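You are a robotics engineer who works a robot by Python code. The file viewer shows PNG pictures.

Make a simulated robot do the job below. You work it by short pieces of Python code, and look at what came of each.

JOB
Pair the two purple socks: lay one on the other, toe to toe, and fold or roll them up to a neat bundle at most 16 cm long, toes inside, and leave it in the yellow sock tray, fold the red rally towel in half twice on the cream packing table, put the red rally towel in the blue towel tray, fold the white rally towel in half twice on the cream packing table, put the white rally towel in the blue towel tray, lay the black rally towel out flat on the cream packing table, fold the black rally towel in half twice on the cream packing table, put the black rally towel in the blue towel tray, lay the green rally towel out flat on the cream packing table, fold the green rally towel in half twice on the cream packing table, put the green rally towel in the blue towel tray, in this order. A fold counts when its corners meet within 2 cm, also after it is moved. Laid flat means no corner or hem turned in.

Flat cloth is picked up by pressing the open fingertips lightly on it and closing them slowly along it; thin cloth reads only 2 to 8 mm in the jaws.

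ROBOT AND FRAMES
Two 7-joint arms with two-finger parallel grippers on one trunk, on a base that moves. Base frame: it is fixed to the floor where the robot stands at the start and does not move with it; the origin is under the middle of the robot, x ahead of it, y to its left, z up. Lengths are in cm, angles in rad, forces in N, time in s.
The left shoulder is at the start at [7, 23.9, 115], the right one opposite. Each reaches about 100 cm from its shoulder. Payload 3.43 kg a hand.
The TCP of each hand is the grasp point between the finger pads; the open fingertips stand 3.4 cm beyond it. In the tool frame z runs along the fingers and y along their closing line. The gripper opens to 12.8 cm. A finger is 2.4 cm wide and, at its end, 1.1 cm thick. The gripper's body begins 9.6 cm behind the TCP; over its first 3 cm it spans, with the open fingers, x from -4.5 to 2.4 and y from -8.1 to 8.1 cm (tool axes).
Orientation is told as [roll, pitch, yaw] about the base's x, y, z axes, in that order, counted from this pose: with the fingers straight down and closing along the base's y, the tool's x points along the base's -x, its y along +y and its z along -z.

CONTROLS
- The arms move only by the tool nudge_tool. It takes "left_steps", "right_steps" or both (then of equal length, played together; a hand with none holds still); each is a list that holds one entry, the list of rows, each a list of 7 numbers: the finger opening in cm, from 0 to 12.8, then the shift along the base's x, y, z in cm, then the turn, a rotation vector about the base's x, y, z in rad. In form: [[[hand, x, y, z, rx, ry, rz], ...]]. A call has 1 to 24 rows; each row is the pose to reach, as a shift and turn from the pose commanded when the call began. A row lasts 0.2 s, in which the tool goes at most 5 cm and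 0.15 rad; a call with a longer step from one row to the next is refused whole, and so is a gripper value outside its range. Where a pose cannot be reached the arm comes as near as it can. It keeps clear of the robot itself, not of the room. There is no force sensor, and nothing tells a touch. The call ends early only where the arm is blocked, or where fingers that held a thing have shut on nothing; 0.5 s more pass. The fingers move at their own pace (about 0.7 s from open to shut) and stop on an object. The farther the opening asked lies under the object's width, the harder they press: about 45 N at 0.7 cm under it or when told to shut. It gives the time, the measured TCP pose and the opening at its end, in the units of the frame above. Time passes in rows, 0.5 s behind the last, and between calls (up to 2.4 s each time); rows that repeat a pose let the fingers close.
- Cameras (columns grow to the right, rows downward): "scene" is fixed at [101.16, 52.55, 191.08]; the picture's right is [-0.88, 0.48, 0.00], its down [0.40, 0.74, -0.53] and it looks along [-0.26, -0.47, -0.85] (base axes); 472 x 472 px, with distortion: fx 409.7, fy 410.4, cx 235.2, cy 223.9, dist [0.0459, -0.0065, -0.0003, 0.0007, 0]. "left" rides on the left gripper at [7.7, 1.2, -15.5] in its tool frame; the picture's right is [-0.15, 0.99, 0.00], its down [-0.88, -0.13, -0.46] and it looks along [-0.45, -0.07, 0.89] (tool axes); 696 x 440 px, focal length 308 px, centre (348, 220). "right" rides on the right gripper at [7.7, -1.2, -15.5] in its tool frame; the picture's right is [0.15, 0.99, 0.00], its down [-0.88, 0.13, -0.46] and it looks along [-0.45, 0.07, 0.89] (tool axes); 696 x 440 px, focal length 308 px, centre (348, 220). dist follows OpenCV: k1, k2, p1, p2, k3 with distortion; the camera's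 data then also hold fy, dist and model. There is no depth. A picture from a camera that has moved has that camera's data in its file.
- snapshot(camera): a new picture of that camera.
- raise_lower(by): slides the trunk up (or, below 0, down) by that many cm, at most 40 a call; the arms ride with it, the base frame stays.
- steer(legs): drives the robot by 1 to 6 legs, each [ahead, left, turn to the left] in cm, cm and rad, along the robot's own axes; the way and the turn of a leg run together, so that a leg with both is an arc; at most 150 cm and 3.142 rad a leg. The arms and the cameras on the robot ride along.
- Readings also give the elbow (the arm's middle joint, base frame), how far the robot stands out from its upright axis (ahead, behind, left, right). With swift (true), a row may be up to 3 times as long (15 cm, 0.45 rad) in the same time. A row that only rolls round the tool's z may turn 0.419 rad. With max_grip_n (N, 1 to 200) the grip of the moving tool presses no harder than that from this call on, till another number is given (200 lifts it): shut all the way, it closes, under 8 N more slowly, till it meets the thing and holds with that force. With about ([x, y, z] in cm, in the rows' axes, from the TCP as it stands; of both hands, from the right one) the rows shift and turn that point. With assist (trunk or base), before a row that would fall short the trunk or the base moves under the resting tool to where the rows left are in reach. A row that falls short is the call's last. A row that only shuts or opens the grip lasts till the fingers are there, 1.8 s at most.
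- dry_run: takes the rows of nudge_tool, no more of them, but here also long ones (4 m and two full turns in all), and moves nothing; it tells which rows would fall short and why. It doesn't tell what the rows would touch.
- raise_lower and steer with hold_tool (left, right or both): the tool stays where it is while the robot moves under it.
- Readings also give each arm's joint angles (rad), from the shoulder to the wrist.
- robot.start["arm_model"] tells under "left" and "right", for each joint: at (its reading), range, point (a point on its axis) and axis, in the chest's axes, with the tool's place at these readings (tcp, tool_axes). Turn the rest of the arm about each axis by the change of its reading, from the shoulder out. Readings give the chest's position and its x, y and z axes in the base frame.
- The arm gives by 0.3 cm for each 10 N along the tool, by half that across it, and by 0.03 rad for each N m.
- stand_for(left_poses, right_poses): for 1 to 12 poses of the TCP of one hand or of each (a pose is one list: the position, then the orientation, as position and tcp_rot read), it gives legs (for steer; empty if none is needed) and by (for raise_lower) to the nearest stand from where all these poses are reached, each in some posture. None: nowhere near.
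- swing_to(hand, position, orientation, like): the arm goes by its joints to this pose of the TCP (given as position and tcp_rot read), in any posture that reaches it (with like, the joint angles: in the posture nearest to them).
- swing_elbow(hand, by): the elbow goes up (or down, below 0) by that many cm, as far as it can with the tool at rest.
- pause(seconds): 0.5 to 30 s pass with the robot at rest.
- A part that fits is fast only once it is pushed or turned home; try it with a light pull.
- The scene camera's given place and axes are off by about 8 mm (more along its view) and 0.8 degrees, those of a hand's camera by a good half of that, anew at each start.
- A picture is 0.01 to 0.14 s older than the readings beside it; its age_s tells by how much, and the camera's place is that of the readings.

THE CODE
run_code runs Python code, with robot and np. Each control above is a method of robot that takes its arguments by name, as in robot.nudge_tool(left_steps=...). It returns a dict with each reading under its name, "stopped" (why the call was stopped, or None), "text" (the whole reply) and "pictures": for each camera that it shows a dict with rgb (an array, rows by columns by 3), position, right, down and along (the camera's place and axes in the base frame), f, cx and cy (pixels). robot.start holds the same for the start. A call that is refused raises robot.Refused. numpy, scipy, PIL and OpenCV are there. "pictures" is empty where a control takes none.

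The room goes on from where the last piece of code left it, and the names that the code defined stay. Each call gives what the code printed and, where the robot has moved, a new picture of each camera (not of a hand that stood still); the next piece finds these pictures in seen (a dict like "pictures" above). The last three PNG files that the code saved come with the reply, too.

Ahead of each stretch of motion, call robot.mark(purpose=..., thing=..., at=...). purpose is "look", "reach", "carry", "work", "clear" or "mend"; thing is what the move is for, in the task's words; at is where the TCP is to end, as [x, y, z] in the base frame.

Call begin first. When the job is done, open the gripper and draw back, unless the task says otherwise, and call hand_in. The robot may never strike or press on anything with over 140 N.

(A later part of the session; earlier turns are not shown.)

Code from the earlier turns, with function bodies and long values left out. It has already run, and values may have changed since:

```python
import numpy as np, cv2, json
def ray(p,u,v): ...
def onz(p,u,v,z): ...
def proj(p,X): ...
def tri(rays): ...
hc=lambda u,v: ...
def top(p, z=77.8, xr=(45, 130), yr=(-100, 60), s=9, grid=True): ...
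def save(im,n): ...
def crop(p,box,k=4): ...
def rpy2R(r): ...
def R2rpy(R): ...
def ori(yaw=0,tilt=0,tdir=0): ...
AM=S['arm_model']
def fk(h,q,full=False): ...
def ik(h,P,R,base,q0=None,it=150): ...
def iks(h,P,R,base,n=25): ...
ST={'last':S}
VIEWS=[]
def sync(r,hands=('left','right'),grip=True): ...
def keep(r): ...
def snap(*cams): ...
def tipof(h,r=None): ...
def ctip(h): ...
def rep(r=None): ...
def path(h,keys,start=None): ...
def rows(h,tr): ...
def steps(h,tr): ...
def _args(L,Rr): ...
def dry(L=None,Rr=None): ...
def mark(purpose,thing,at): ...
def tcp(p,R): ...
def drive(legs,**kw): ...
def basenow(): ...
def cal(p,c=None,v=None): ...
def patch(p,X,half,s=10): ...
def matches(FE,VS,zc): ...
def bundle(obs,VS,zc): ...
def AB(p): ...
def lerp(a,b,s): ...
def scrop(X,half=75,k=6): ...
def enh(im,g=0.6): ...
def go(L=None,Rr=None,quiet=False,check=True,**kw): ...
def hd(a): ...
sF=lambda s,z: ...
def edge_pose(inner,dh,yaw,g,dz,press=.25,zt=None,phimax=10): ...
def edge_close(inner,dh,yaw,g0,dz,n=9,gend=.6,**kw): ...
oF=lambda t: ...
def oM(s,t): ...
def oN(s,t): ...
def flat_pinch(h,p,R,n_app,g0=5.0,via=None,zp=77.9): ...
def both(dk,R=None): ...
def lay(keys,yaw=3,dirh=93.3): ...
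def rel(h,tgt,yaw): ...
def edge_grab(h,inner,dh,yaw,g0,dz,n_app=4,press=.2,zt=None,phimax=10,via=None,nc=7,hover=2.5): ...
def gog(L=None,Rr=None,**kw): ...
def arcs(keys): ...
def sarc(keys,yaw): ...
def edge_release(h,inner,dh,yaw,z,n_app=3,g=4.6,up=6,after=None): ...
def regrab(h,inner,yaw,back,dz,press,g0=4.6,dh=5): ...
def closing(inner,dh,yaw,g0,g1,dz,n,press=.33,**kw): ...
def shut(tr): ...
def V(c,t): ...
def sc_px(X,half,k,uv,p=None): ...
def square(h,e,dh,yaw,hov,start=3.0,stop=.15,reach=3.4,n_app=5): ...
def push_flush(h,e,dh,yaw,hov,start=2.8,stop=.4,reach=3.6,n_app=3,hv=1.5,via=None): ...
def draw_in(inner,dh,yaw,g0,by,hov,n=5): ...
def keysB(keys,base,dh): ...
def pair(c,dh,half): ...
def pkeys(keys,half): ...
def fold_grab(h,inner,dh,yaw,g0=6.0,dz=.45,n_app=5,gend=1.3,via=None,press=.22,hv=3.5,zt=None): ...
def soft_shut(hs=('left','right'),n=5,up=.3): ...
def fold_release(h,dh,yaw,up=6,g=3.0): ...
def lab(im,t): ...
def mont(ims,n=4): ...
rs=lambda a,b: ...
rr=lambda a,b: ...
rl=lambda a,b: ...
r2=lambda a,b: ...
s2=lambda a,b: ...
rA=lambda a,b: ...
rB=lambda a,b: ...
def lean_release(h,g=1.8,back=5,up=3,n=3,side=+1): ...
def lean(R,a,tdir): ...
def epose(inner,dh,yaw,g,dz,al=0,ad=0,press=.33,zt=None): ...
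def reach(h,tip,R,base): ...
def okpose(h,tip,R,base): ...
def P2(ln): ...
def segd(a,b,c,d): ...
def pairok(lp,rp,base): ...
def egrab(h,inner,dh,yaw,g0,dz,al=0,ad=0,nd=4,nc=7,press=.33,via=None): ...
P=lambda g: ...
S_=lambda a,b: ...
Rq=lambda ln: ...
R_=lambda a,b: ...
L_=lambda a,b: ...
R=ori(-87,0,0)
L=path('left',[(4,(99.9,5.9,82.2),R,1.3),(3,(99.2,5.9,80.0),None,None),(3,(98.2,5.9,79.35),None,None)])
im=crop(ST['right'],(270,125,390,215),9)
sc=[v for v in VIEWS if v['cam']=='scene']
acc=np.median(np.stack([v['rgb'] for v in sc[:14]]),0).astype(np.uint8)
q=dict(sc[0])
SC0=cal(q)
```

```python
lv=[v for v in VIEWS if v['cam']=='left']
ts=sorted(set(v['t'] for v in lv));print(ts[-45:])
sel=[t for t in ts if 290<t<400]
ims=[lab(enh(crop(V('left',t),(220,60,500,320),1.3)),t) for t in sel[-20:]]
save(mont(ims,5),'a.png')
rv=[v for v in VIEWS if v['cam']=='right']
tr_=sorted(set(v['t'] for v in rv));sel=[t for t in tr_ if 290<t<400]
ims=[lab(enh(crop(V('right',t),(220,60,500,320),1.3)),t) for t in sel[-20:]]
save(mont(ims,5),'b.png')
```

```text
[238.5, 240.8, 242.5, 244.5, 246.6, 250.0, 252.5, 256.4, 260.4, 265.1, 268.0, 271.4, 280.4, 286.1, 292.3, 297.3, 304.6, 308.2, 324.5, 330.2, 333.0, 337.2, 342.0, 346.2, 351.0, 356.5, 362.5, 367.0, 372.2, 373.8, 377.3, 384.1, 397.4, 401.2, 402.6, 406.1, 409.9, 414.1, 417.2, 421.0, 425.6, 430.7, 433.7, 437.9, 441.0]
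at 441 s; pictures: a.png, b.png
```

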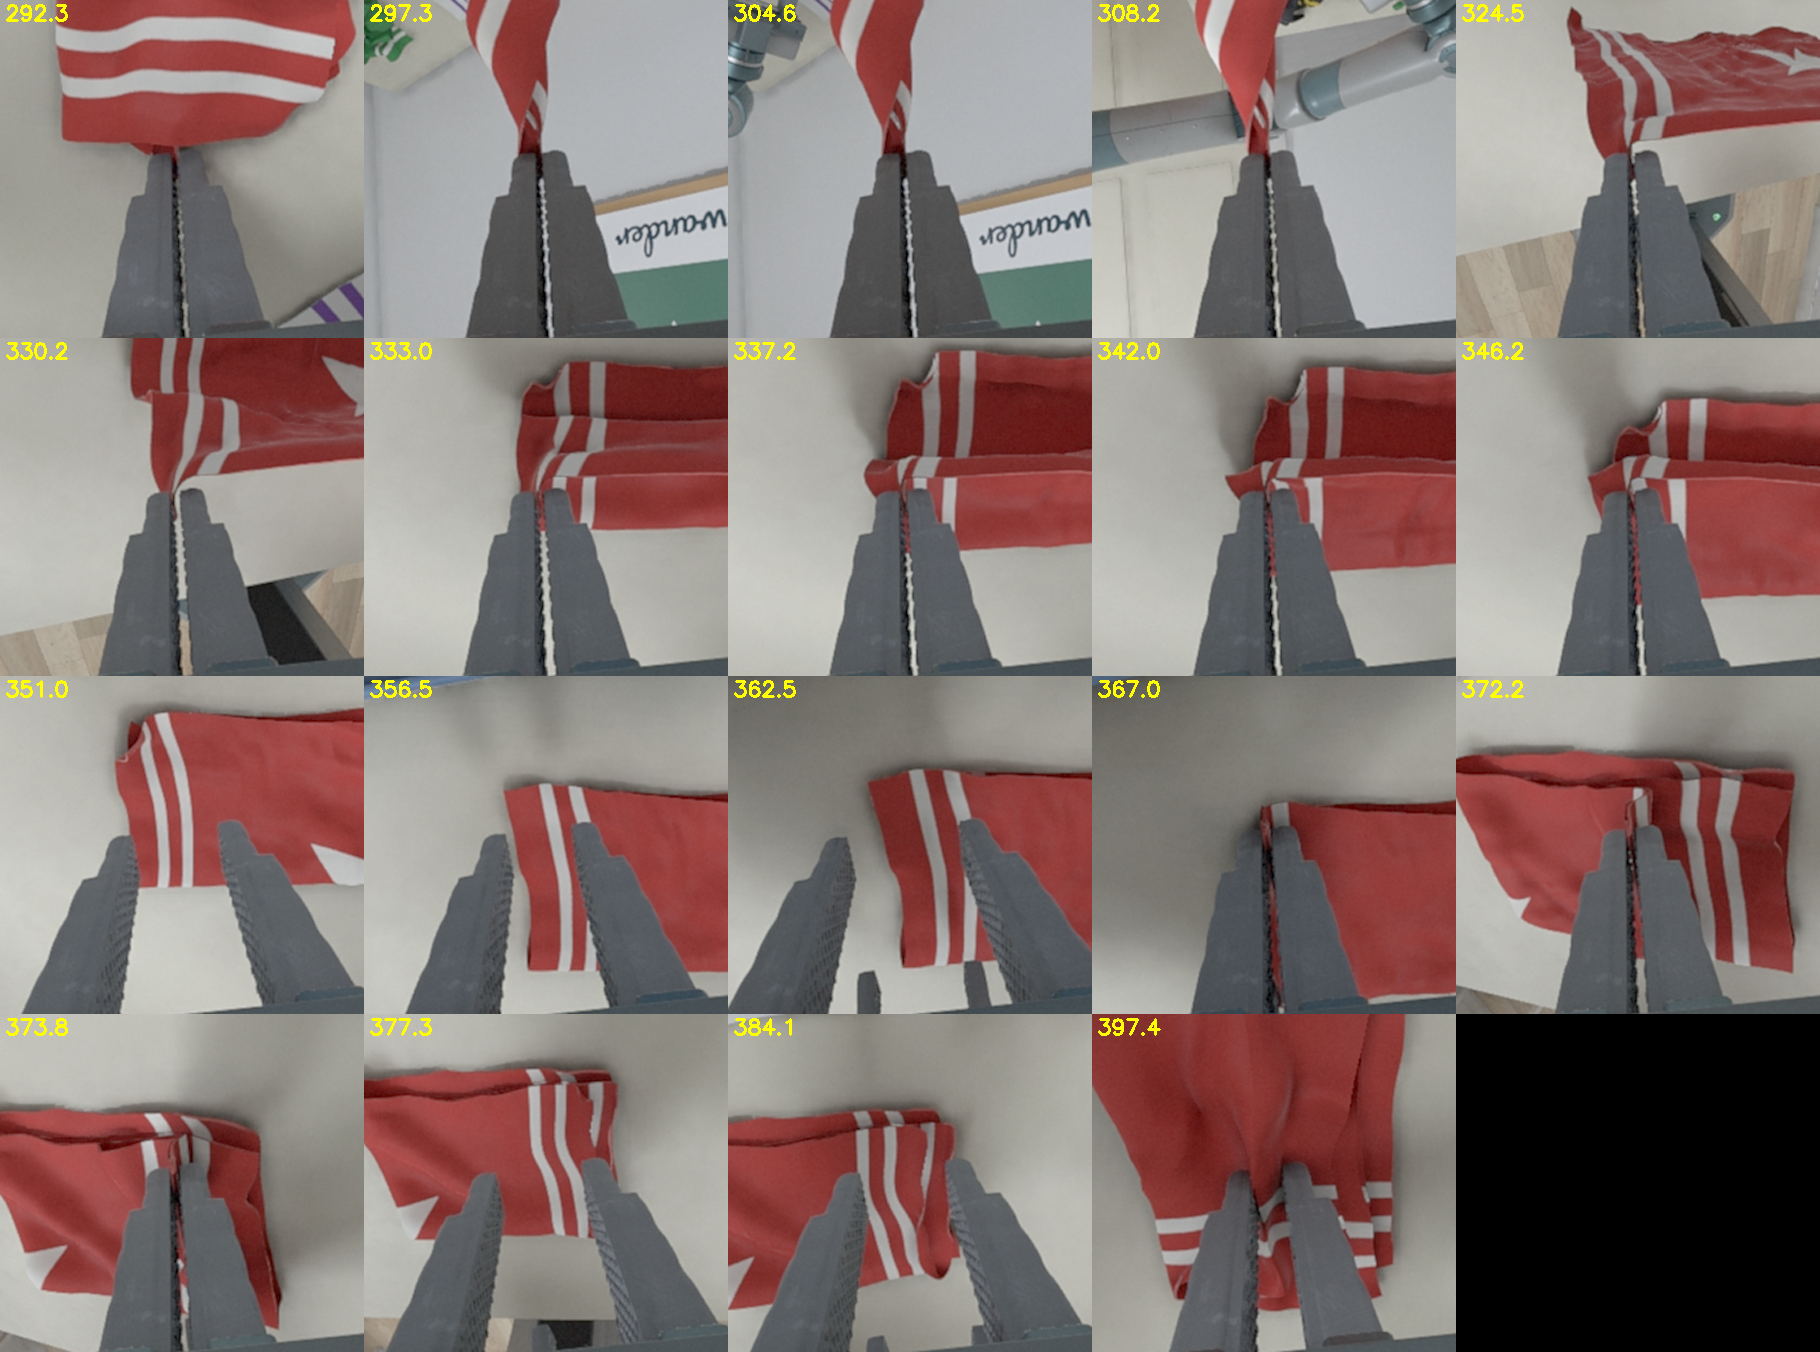

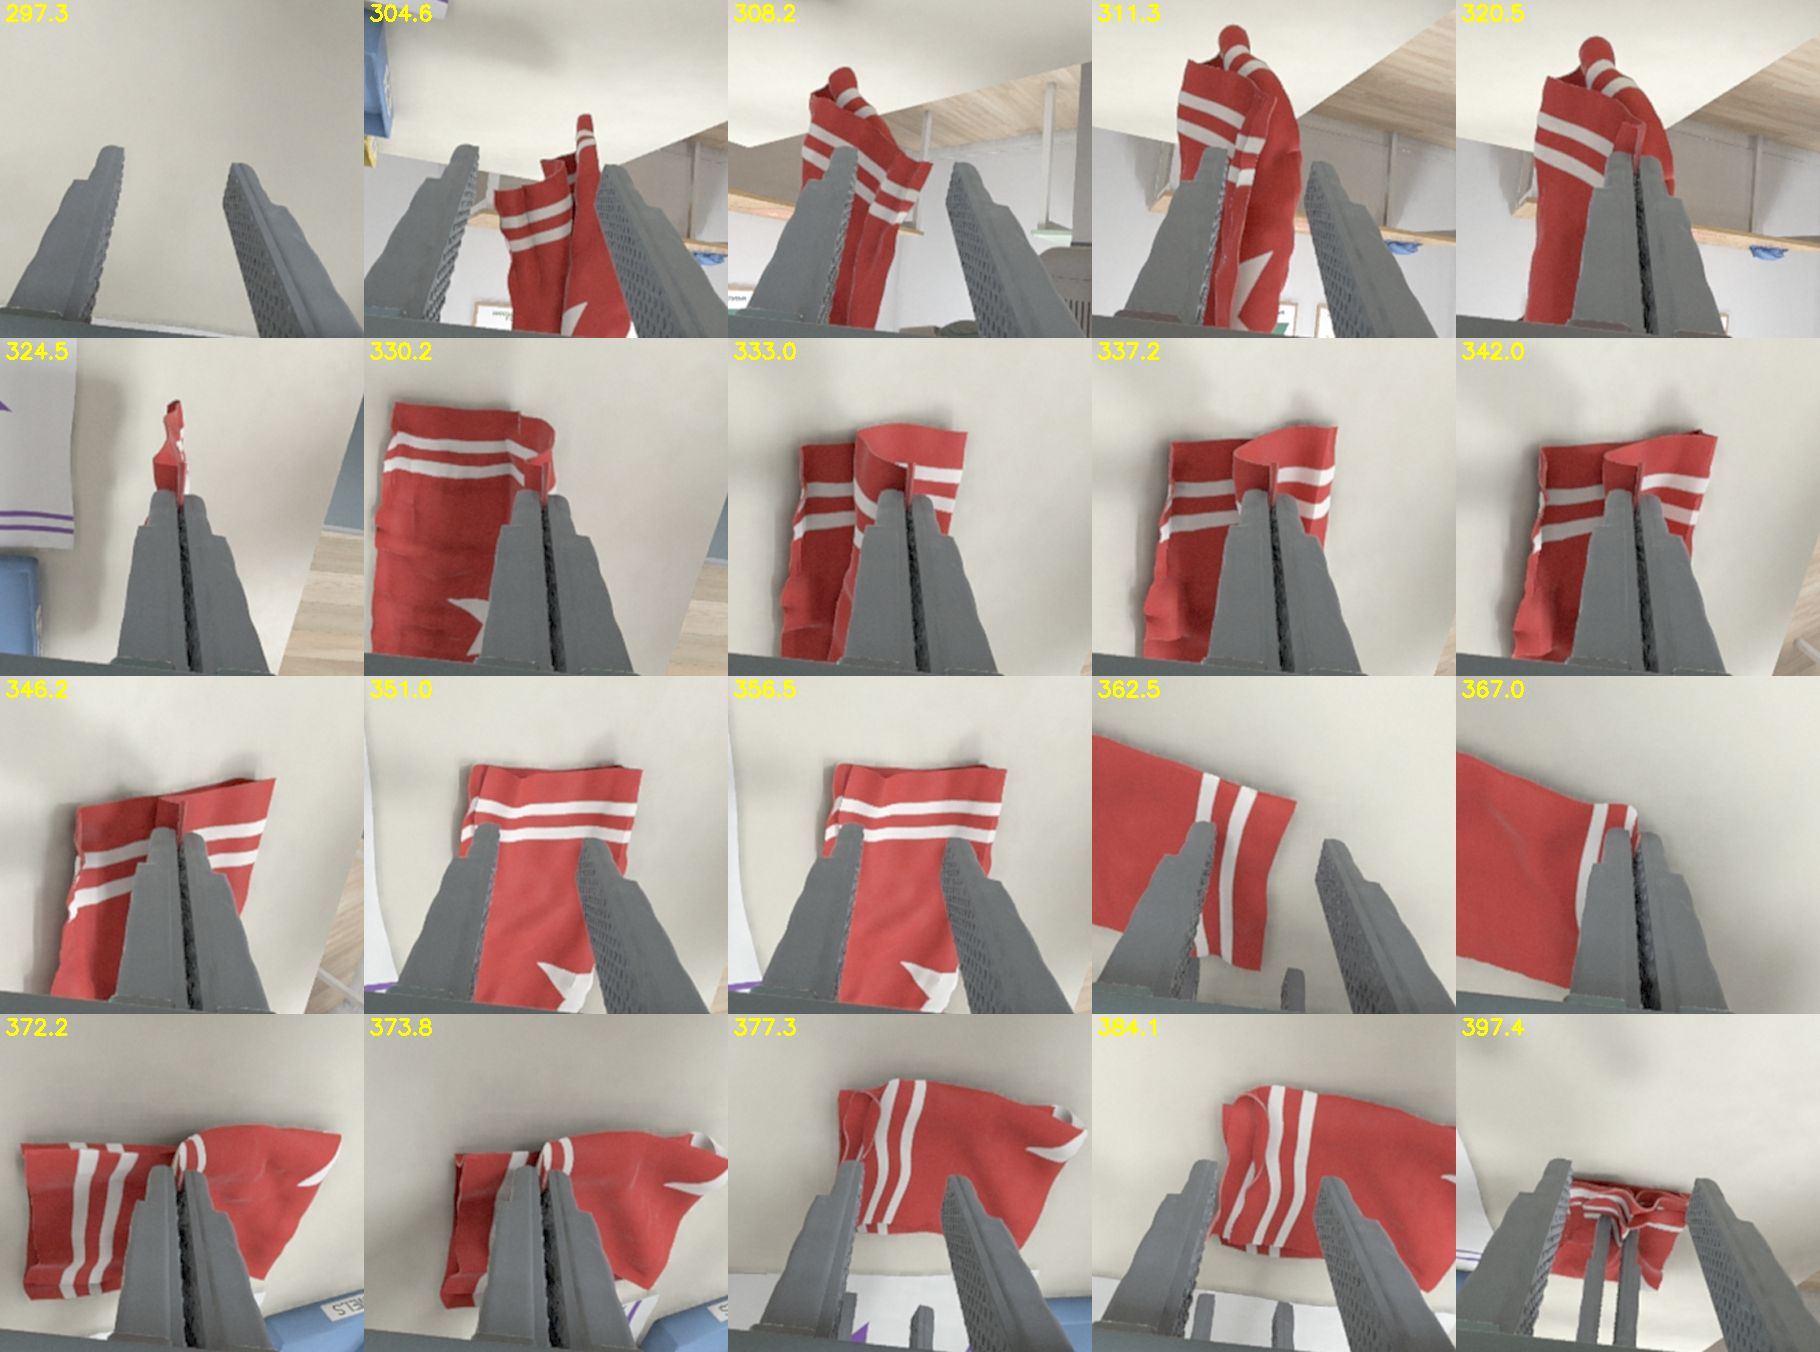

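```python
for bx in (26.5,28,29.5):
  base=(bx,-37.5,0.0)
  def chk(n,h,p,R):
    try: m,q,el=okpose(h,p,R,base)
    except Exception as e: print(e);return
    return '%s %.2f'%(n,m)
  out=[]
  for h,y,yw in (('left',-13.5,-90),('right',-51.7,90)):
    out+=[chk(h[0]+'grab',h,(87.7,y,78),ori(yw)),chk('drag',h,(64.5,y,87),ori(yw,15,180)),chk('land',h,(83,y,79.7),ori(yw,36,180))]
  out+=[chk('f2 Lgrab','left',(83.5,-13,78),lean(ori(-180),9,180)),chk('Rgrab','right',(74.5,-13,78),lean(ori(0),9,0)),
        chk('Lland','left',(83.5,-50,80),lean(ori(-180,28,90),13,180)),chk('Rland','right',(74.5,-50.5,81),lean(ori(0,28,90),10,0)),
        chk('Tgrab','left',(81,-52,78),ori(-2)),chk('Tfar','left',(113,-1,101),ori(-85,26,3)),chk('Tfar2','left',(113,12,101),ori(-85,26,3))]
  print(bx,out)
```

```text
tuple index out of range
tuple index out of range
tuple index out of range
tuple index out of range
tuple index out of range
tuple index out of range
tuple index out of range
tuple index out of range
tuple index out of range
tuple index out of range
tuple index out of range
tuple index out of range
tuple index out of range
26.5 [None, None, None, None, None, None, None, None, None, None, None, None, None]
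tuple index out of range
tuple index out of range
tuple index out of range
tuple index out of range
tuple index out of range
tuple index out of range
tuple index out of range
tuple index out of range
tuple index out of range
tuple index out of range
tuple index out of range
tuple index out of range
tuple index out of range
28 [None, None, None, None, None, None, None, None, None, None, None, None, None]
tuple index out of range
tuple index out of range
tuple index out of range
tuple index out of range
tuple index out of range
tuple index out of range
tuple index out of range
tuple index out of range
tuple index out of range
tuple index out of range
tuple index out of range
tuple index out of range
tuple index out of range
29.5 [None, None, None, None, None, None, None, None, None, None, None, None, None]
at 441 s; pictures: none, as the robot has not moved
```

```python
def chk(n,h,p,R,base):
    m,q,el=okpose(h,p,R,base);return '%s %.2f'%(n,m)
for bx in (26.5,28,29.5):
  base=(bx,-37.5,0.0,114.2)
  out=[]
  for h,y,yw in (('left',-13.5,-90),('right',-51.7,90)):
    out+=[chk(h[0]+'grab',h,(87.7,y,78),ori(yw),base),chk('drag',h,(64.5,y,87),ori(yw,15,180),base),chk('land',h,(83,y,79.7),ori(yw,36,180),base)]
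  out+=[chk('f2 Lgrab','left',(83.5,-13,78),lean(ori(-180),9,180),base),chk('Rgrab','right',(74.5,-13,78),lean(ori(0),9,0),base),
        chk('Lland','left',(83.5,-50,80),lean(ori(-180,28,90),13,180),base),chk('Rland','right',(74.5,-50.5,81),lean(ori(0,28,90),10,0),base),
        chk('Tgrab','left',(81,-52,78),ori(-2),base),chk('Tfar','left',(113,-1,101),ori(-85,26,3),base),chk('Tfar2','left',(113,12,101),ori(-85,26,3),base)]
  print(bx,out)
print(AM['left']['range'])
```

```text
26.5 ['lgrab 0.70', 'drag 0.21', 'land 0.30', 'rgrab 0.66', 'drag 0.25', 'land 0.17', 'f2 Lgrab 0.60', 'Rgrab 0.10', 'Lland -1.30', 'Rland 0.21', 'Tgrab 0.32', 'Tfar 0.75', 'Tfar2 0.76']
28 ['lgrab 0.70', 'drag 0.16', 'land 0.32', 'rgrab 0.67', 'drag 0.20', 'land 0.18', 'f2 Lgrab 0.61', 'Rgrab 0.10', 'Lland -0.74', 'Rland 0.17', 'Tgrab 0.33', 'Tfar 0.74', 'Tfar2 0.76']
29.5 ['lgrab 0.67', 'drag 0.12', 'land 0.34', 'rgrab 0.67', 'drag 0.16', 'land 0.20', 'f2 Lgrab 0.61', 'Rgrab 0.09', 'Lland -0.22', 'Rland 0.13', 'Tgrab 0.33', 'Tfar 0.74', 'Tfar2 0.75']
[[-1.15192, 2.96706], [-0.40143, 2.56563], [-2.56563, 2.56563], [0.03491, 2.51327], [-2.86234, 2.86234], [-2.00713, 2.00713], [-3.00197, 3.00197]]
at 441 s; pictures: none, as the robot has not moved
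```

```python
for bx,by,xf in ((27,-38.5,85),(27,-39.5,85),(27,-40.5,85),(27,-38.5,83.5),(27,-39.5,83.5),(27,-39.5,87)):
  base=(bx,by,0.0,114.2)
  out=[chk('Ldrag','left',(xf-21.5,-13.5,87),ori(-90,15,180),base),chk('Rdrag','right',(xf-21.5,-51.7,87),ori(90,15,180),base),chk('Rgrab','right',(xf-11.5,-12,78),lean(ori(0),9,0),base),chk('Rgrab2','right',(xf-11.5,-14.5,78),lean(ori(0),12,0),base),
        chk('Lland','left',(xf-2.5,-50,80),lean(ori(-180,28,90),13,180),base),chk('Lrel','left',(xf-1.5,-53,86),lean(ori(-180,28,90),13,180),base),chk('Rland','right',(xf-11.5,-50.5,81),lean(ori(0,28,90),10,0),base)]
  print(bx,by,xf,out)
```

```text
27 -38.5 85 ['Ldrag 0.16', 'Rdrag 0.21', 'Rgrab 0.05', 'Rgrab2 0.10', 'Lland 0.03', 'Lrel -2.27', 'Rland 0.17']
27 -39.5 85 ['Ldrag 0.16', 'Rdrag 0.22', 'Rgrab 0.03', 'Rgrab2 0.08', 'Lland 0.04', 'Lrel -1.56', 'Rland 0.17']
27 -40.5 85 ['Ldrag 0.17', 'Rdrag 0.23', 'Rgrab 0.03', 'Rgrab2 0.05', 'Lland 0.07', 'Lrel -0.86', 'Rland 0.17']
27 -38.5 83.5 ['Ldrag 0.12', 'Rdrag 0.17', 'Rgrab 0.04', 'Rgrab2 0.09', 'Lland 0.03', 'Lrel -1.76', 'Rland 0.12']
27 -39.5 83.5 ['Ldrag 0.12', 'Rdrag 0.17', 'Rgrab 0.03', 'Rgrab2 0.07', 'Lland 0.06', 'Lrel -1.04', 'Rland 0.12']
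27 -39.5 87 ['Ldrag 0.23', 'Rdrag 0.28', 'Rgrab 0.03', 'Rgrab2 0.08', 'Lland -0.13', 'Lrel -2.31', 'Rland 0.23']
at 441 s; pictures: none, as the robot has not moved
```

```python
mark('clear','red rally towel',(86.3,5.2,89))
L=path('left',[(4,(98.2,5.9,85.5),None,2.0),(8,(86.25,5.2,86),ori(-90),4.8)])
Rr=path('right',[(4,(93,-11,88),ori(90,36,90),6),(8,(86.25,-33,86),ori(90),4.8)])
print(steps('left',L),steps('right',Rr))
go(L,Rr,quiet=True)
snap('left');RED_AFTER=ST['left']
mark('reach','white rally towel',(87.7,-13.5,89.4))
drive([[1.45,-18.7,0.0]])
snap()
save(enh(top(cal(ST['left']),78.15,xr=(76,104),yr=(-28,0),s=32),.8),'a.png')
save(enh(top(cal(ST['right']),78.15,xr=(76,104),yr=(-64,-36),s=32),.8),'b.png')
save(enh(top(cal(RED_AFTER),79.3,xr=(88,108),yr=(-2,20),s=40),.55),'c.png')
```

```text
(np.float64(2.42), 0.007) (np.float64(3.42), 0.087)
t 446.3 stopped None base [26.88, -39.57, 0.003] chest z 114.25
  left tip [ 87.62 -13.29  86.02] err [0. 0. 0.] [0. 0. 0.] grip 4.83 q [ 1.68  0.78 -1.76  1.78  1.62 -1.45 -0.59] elb [66.0, 12.6, 117.4]
  right tip [ 87.6  -51.6   86.11] err [0. 0. 0.] [0. 0. 0.] grip 4.92 q [ 1.96  0.41 -2.18  1.74  1.88 -1.09 -0.43] elb [71.6, -78.0, 127.9]
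at 446 s; pictures: scene, right, left, a.png, b.png, c.png
```

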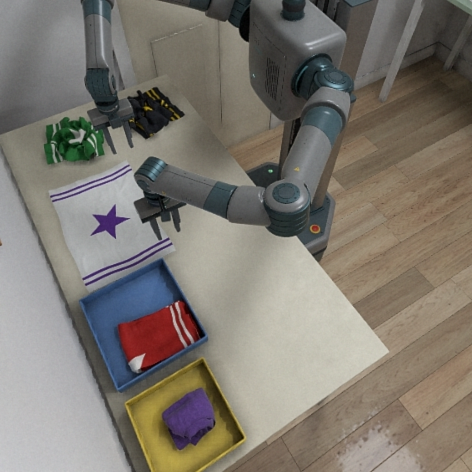

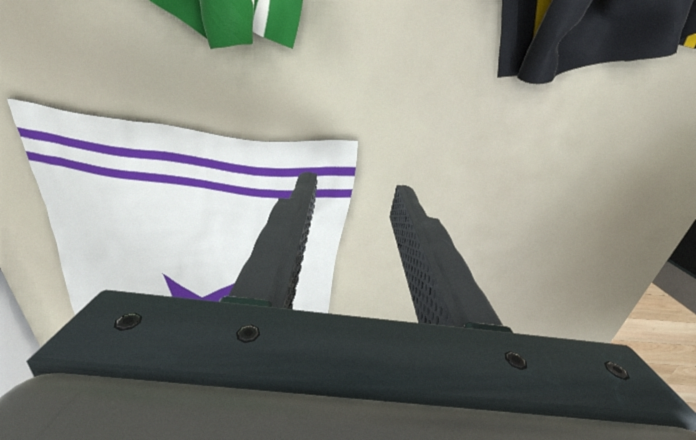

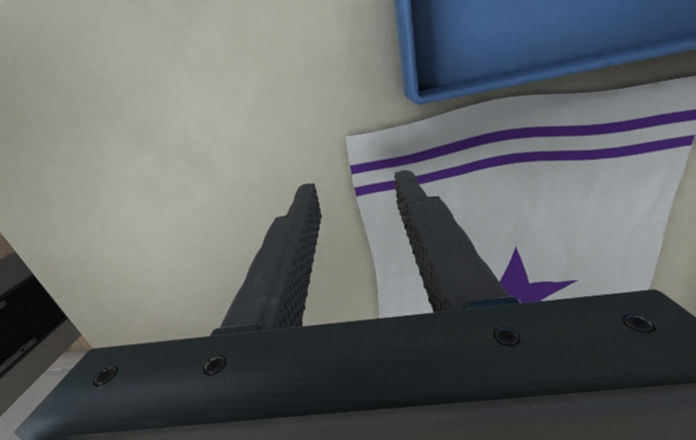

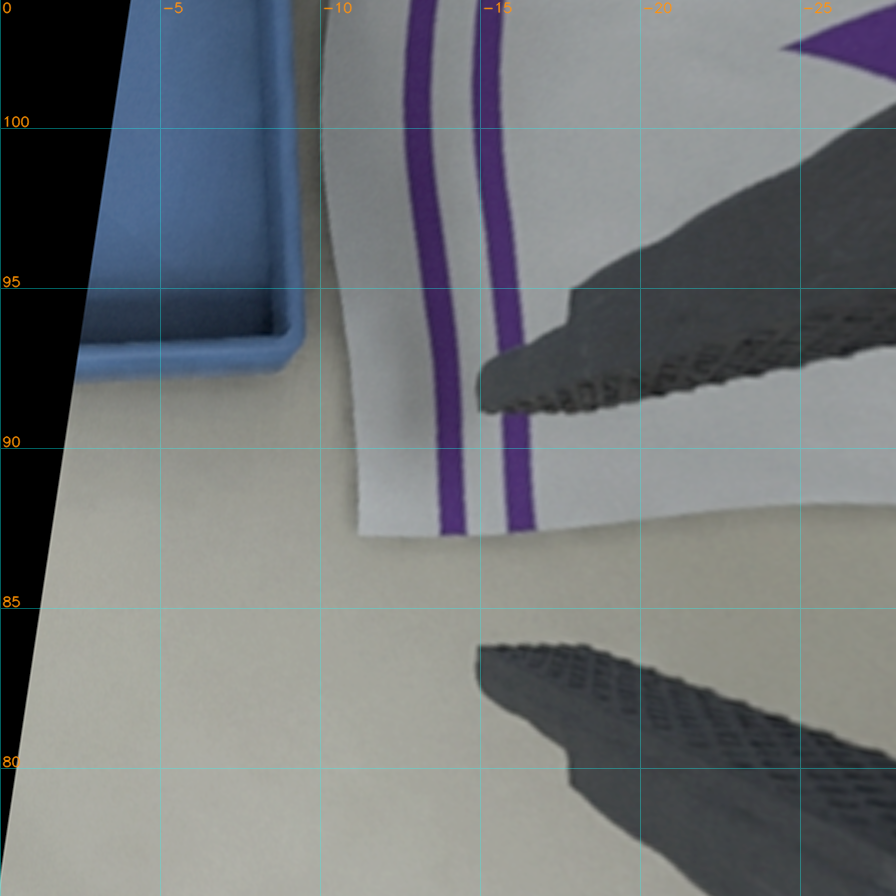

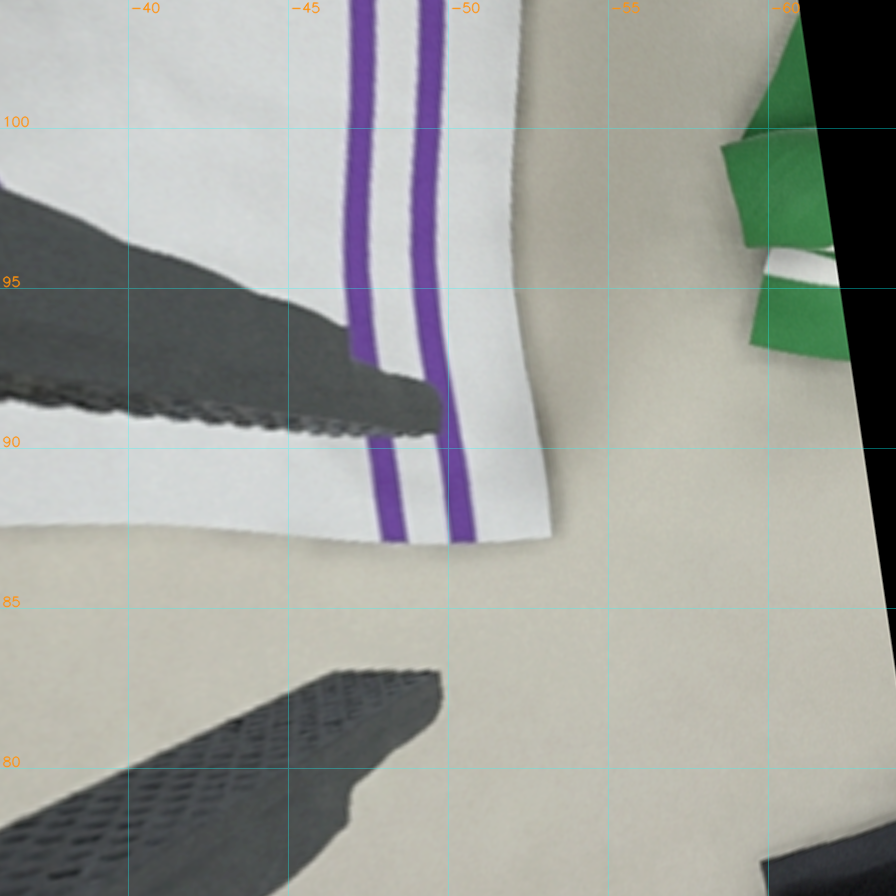

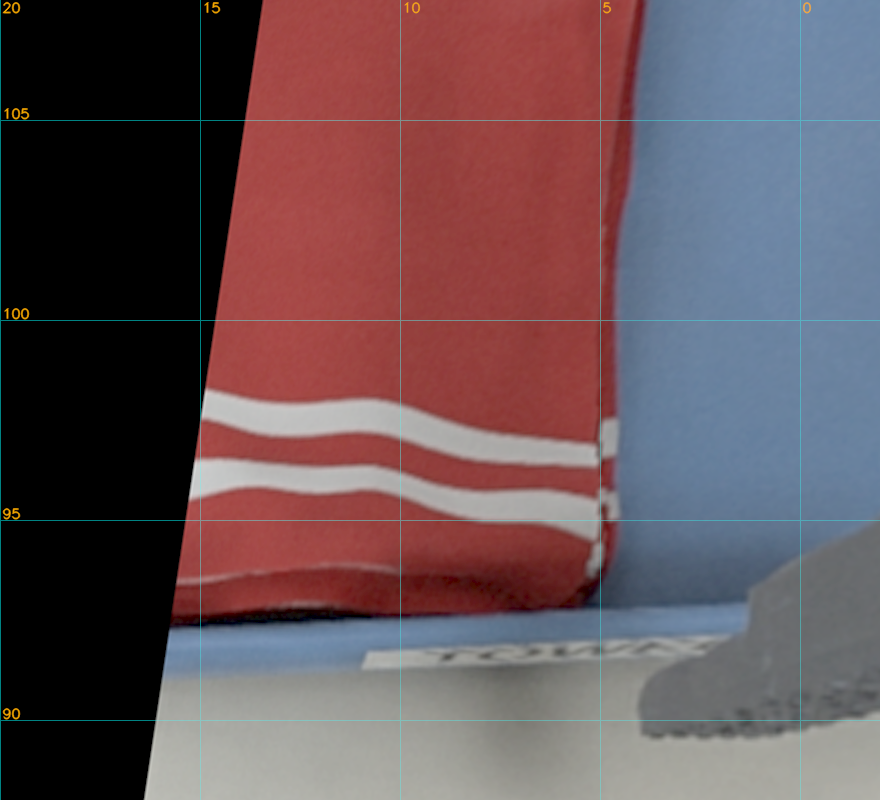

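```python
mark('reach','white rally towel',(89.9,-13.5,81.3))
L=egrab('left',(90.15,-13.5),0,-90,4.8,.1,nd=6);Rr=egrab('right',(89.95,-50.9),0,90,4.8,.1,nd=6)
print(steps('left',L),steps('right',Rr))
go(L,Rr,max_grip_n=20)
snap()
save(np.hstack([enh(crop(ST['left'],(240,80,480,300),4)),enh(crop(ST['right'],(240,80,480,300),4),.9)]),'a.png')
```

```text
(np.float64(1.38), 0.015) (np.float64(1.4), 0.015)
t 450.6 stopped None base [26.88, -39.56, 0.003] chest z 114.26
  left tip [ 89.86 -13.54  78.15] err [ 0.01 -0.05  0.09] [ 0.002 -0.     0.004] grip 0.27 q [ 1.56  0.76 -1.8   1.73  1.47 -1.31 -0.57] elb [66.9, 11.7, 113.3]
  right tip [ 89.68 -50.87  78.14] err [0.01 0.02 0.08] [ 0.003 -0.006  0.002] grip 0.24 q [ 1.8   0.39 -2.17  1.69  1.67 -1.02 -0.35] elb [73.6, -77.2, 121.7]
at 451 s; pictures: scene, right, left, a.png
```

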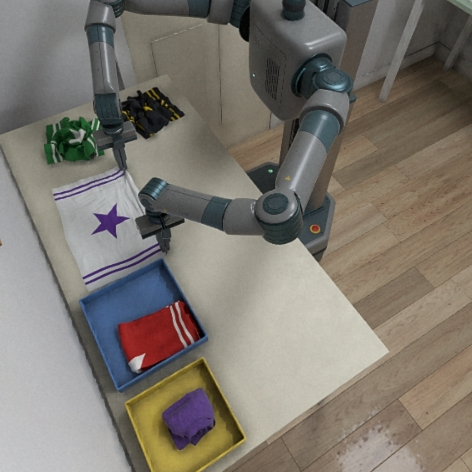

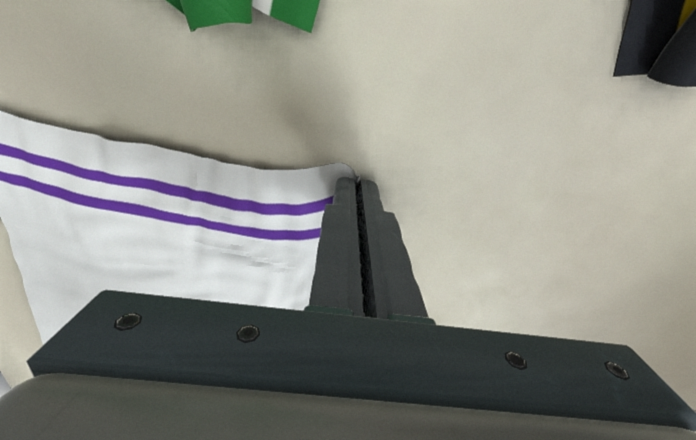

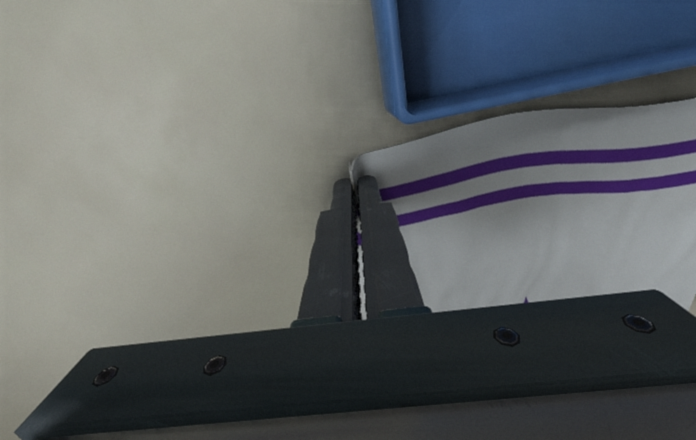

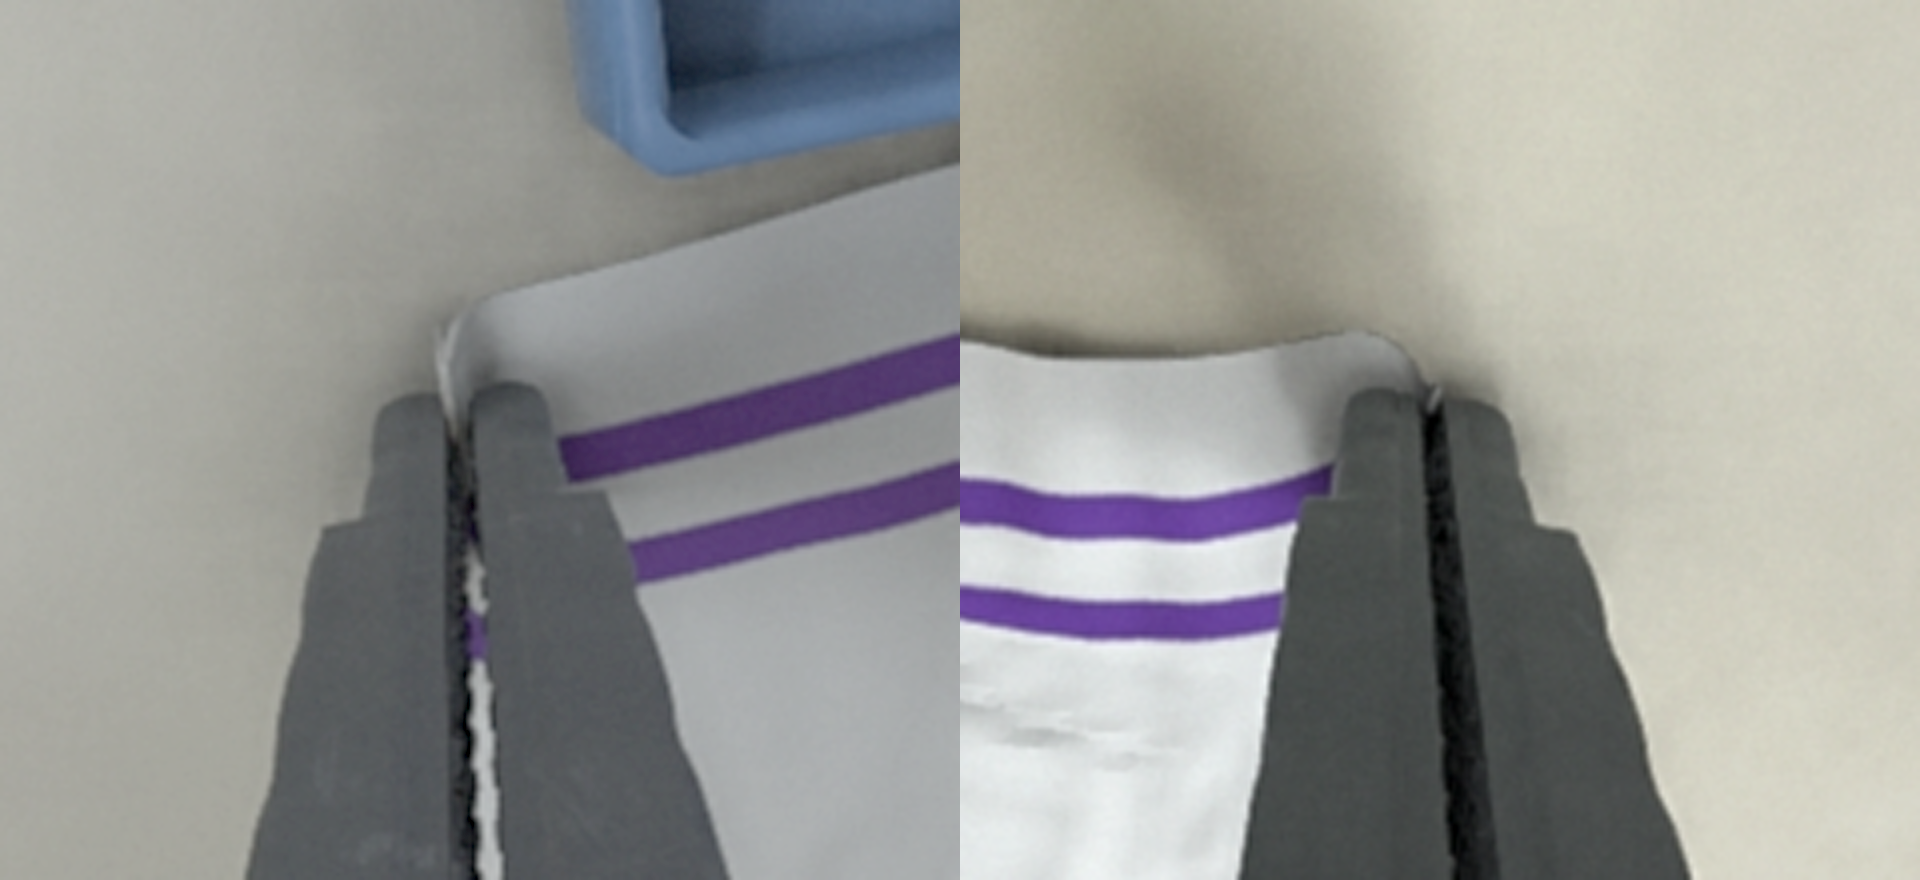

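```python
mark('work','white rally towel',(65,-13.5,90))
L=path('left',[(4,(86.5,-13.5,81),ori(-90,0,180),None),(7,(71,-13.4,85.5),ori(-90,8,180),None),(5,(63.8,-13.4,87),ori(-90,15,180),None)])
Rr=path('right',[(4,(86.3,-50.9,81),ori(90,0,180),None),(7,(70.9,-51,85.5),ori(90,8,180),None),(5,(63.8,-51,87),ori(90,15,180),None)])
print(steps('left',L),steps('right',Rr))
go(L,Rr,max_grip_n=20)
snap()
save(enh(top(cal(ST['scene']),78.15,xr=(56,96),yr=(-60,-4),s=18),.8),'a.png')
save(enh(top(cal(ST['left']),78.15,xr=(62,92),yr=(-34,-4),s=30),.8),'b.png')
save(enh(top(cal(ST['right']),78.15,xr=(62,92),yr=(-60,-30),s=30),.9),'c.png')
```

```text
(np.float64(2.61), 0.024) (np.float64(2.6), 0.024)
t 455.1 stopped None base [26.88, -39.56, 0.003] chest z 114.21
  left tip [ 63.79 -13.43  87.06] err [-0.03 -0.02  0.07] [-0.002 -0.005  0.004] grip 0.27 q [ 1.71  0.98 -1.78  2.34  1.82 -1.51 -0.24] elb [59.7, 18.5, 117.3]
  right tip [ 63.82 -51.    86.97] err [ 0.01 -0.02 -0.02] [ 0.005 -0.002 -0.002] grip 0.24 q [ 1.98  0.5  -2.1   2.28  1.94 -1.09 -0.04] elb [69.9, -81.6, 128.2]
at 455 s; pictures: scene, right, left, a.png, b.png, c.png
```

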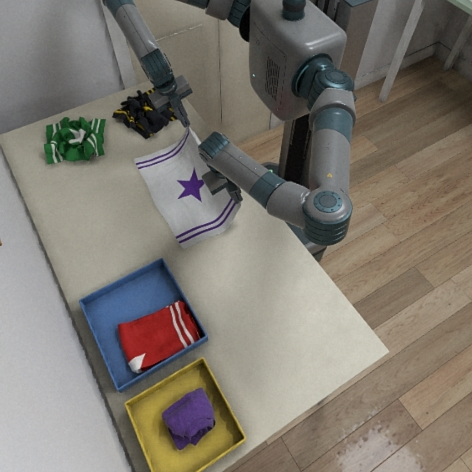

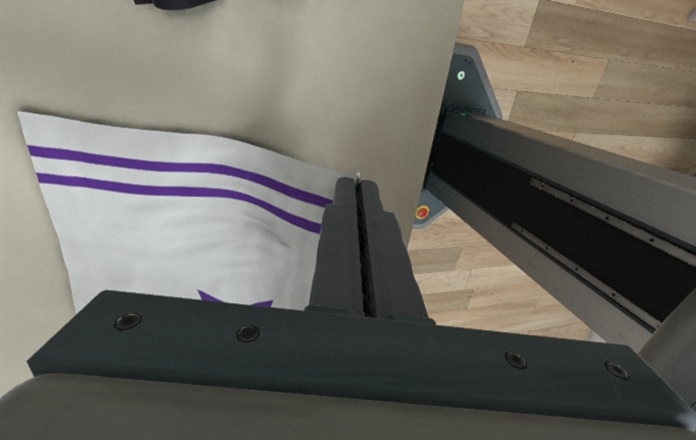

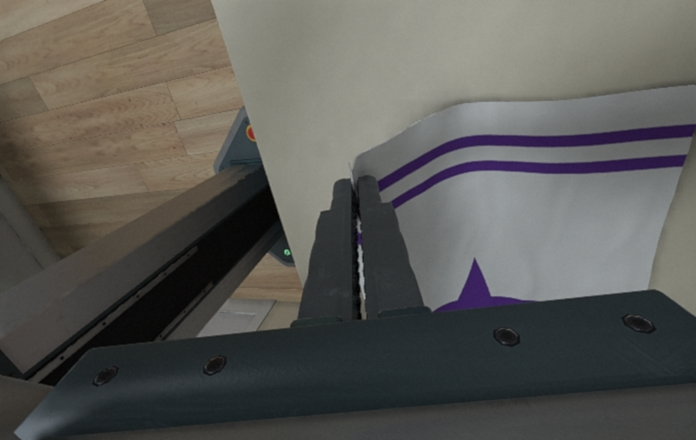

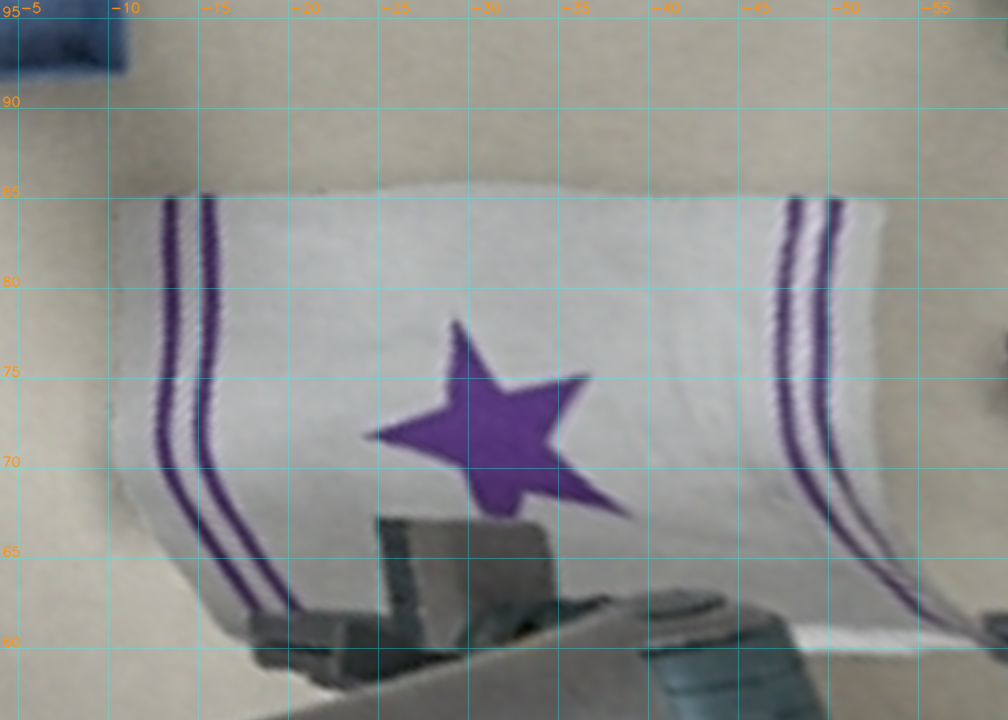

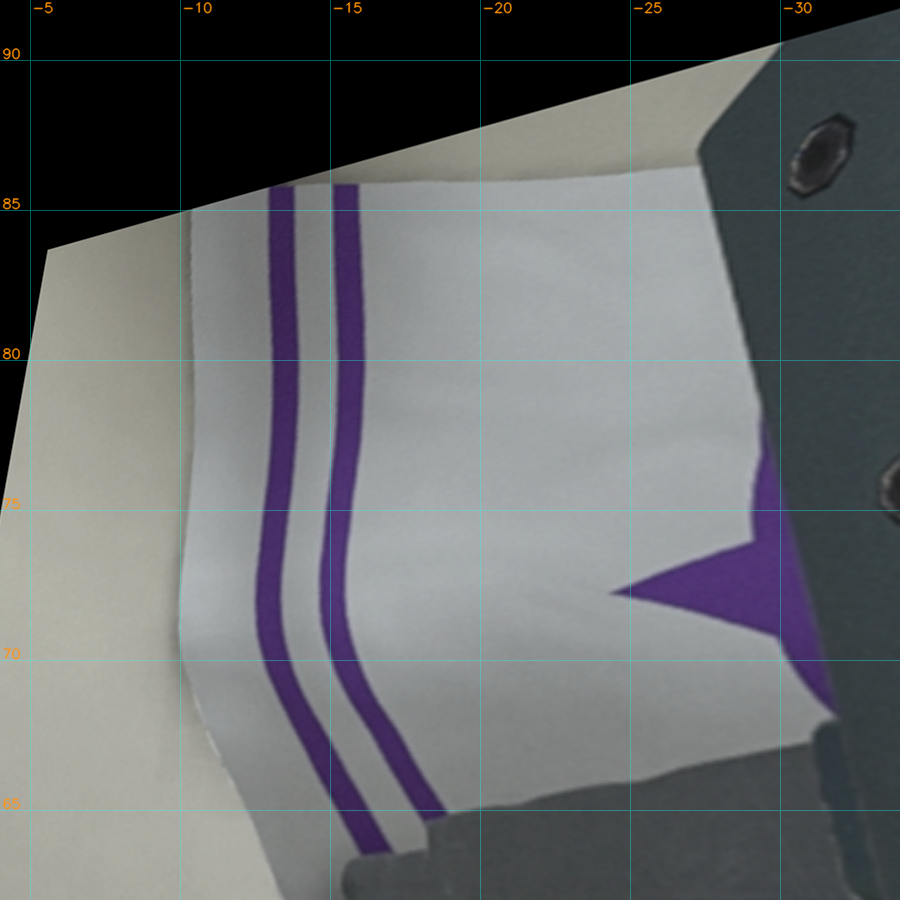

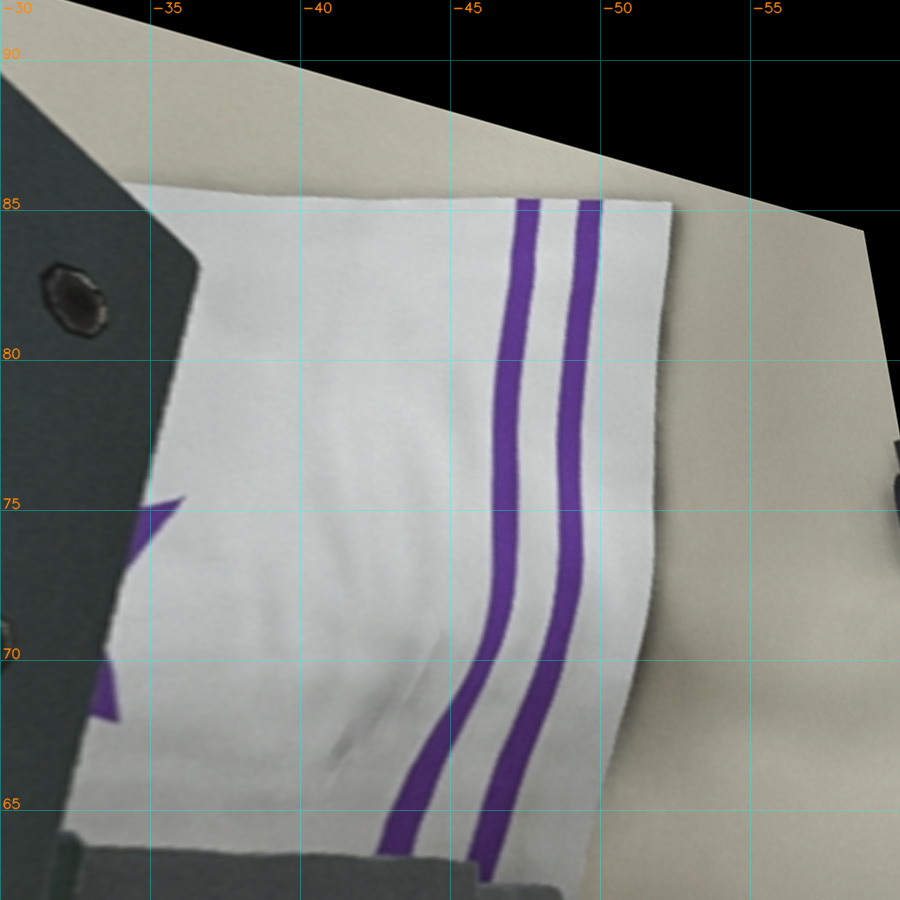

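```python
mark('work','white rally towel',(81.5,-13.4,82.8))
ks=[(4,69.3,88.6,19),(4,74.3,85.1,26),(5,79.7,80.1,35)]
L=path('left',[(n,(x,-13.35,z),ori(-90,a,180),None) for n,x,z,a in ks])
Rr=path('right',[(n,(x-.3,-50.95,z),ori(90,a,180),None) for n,x,z,a in ks])
print(steps('left',L),steps('right',Rr),[round(p[0][0]+p[0][2]-78,1) for p in L])
go(L,Rr,max_grip_n=20)
snap()
save(enh(top(cal(ST['scene']),78.5,xr=(62,92),yr=(-58,-6),s=20),.8),'a.png')
save(np.hstack([enh(top(cal(ST['left']),78.4,xr=(66,92),yr=(-28,-6),s=34),.8),enh(top(cal(ST['right']),78.4,xr=(66,92),yr=(-58,-36),s=34),1.0)]),'b.png')
save(np.hstack([enh(crop(ST['left'],(220,60,500,320),3)),enh(crop(ST['right'],(220,60,500,320),3),1.0)]),'c.png')
```

```text
(np.float64(1.78), 0.031) (np.float64(1.79), 0.031) [np.float64(75.1), np.float64(76.9), np.float64(78.5), np.float64(79.9), np.float64(80.8), np.float64(81.2), np.float64(81.3), np.float64(81.4), np.float64(81.6), np.float64(81.7), np.float64(81.8), np.float64(81.8), np.float64(81.8)]
t 458.2 stopped None base [26.88, -39.56, 0.003] chest z 114.23
  left tip [ 79.69 -13.4   80.09] err [-0.02 -0.03 -0.01] [-0.004 -0.002  0.004] grip 0.27 q [ 1.52  0.64 -1.82  1.44  2.   -1.72 -0.79] elb [69.7, 7.7, 111.8]
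  right tip [ 79.37 -50.93  79.94] err [-0.02  0.   -0.17] [ 0.003  0.003 -0.004] grip 0.24 q [ 1.66  0.34 -2.06  1.4   2.25 -1.5  -0.71] elb [74.9, -75.1, 116.3]
at 458 s; pictures: scene, right, left, a.png, b.png, c.png
```

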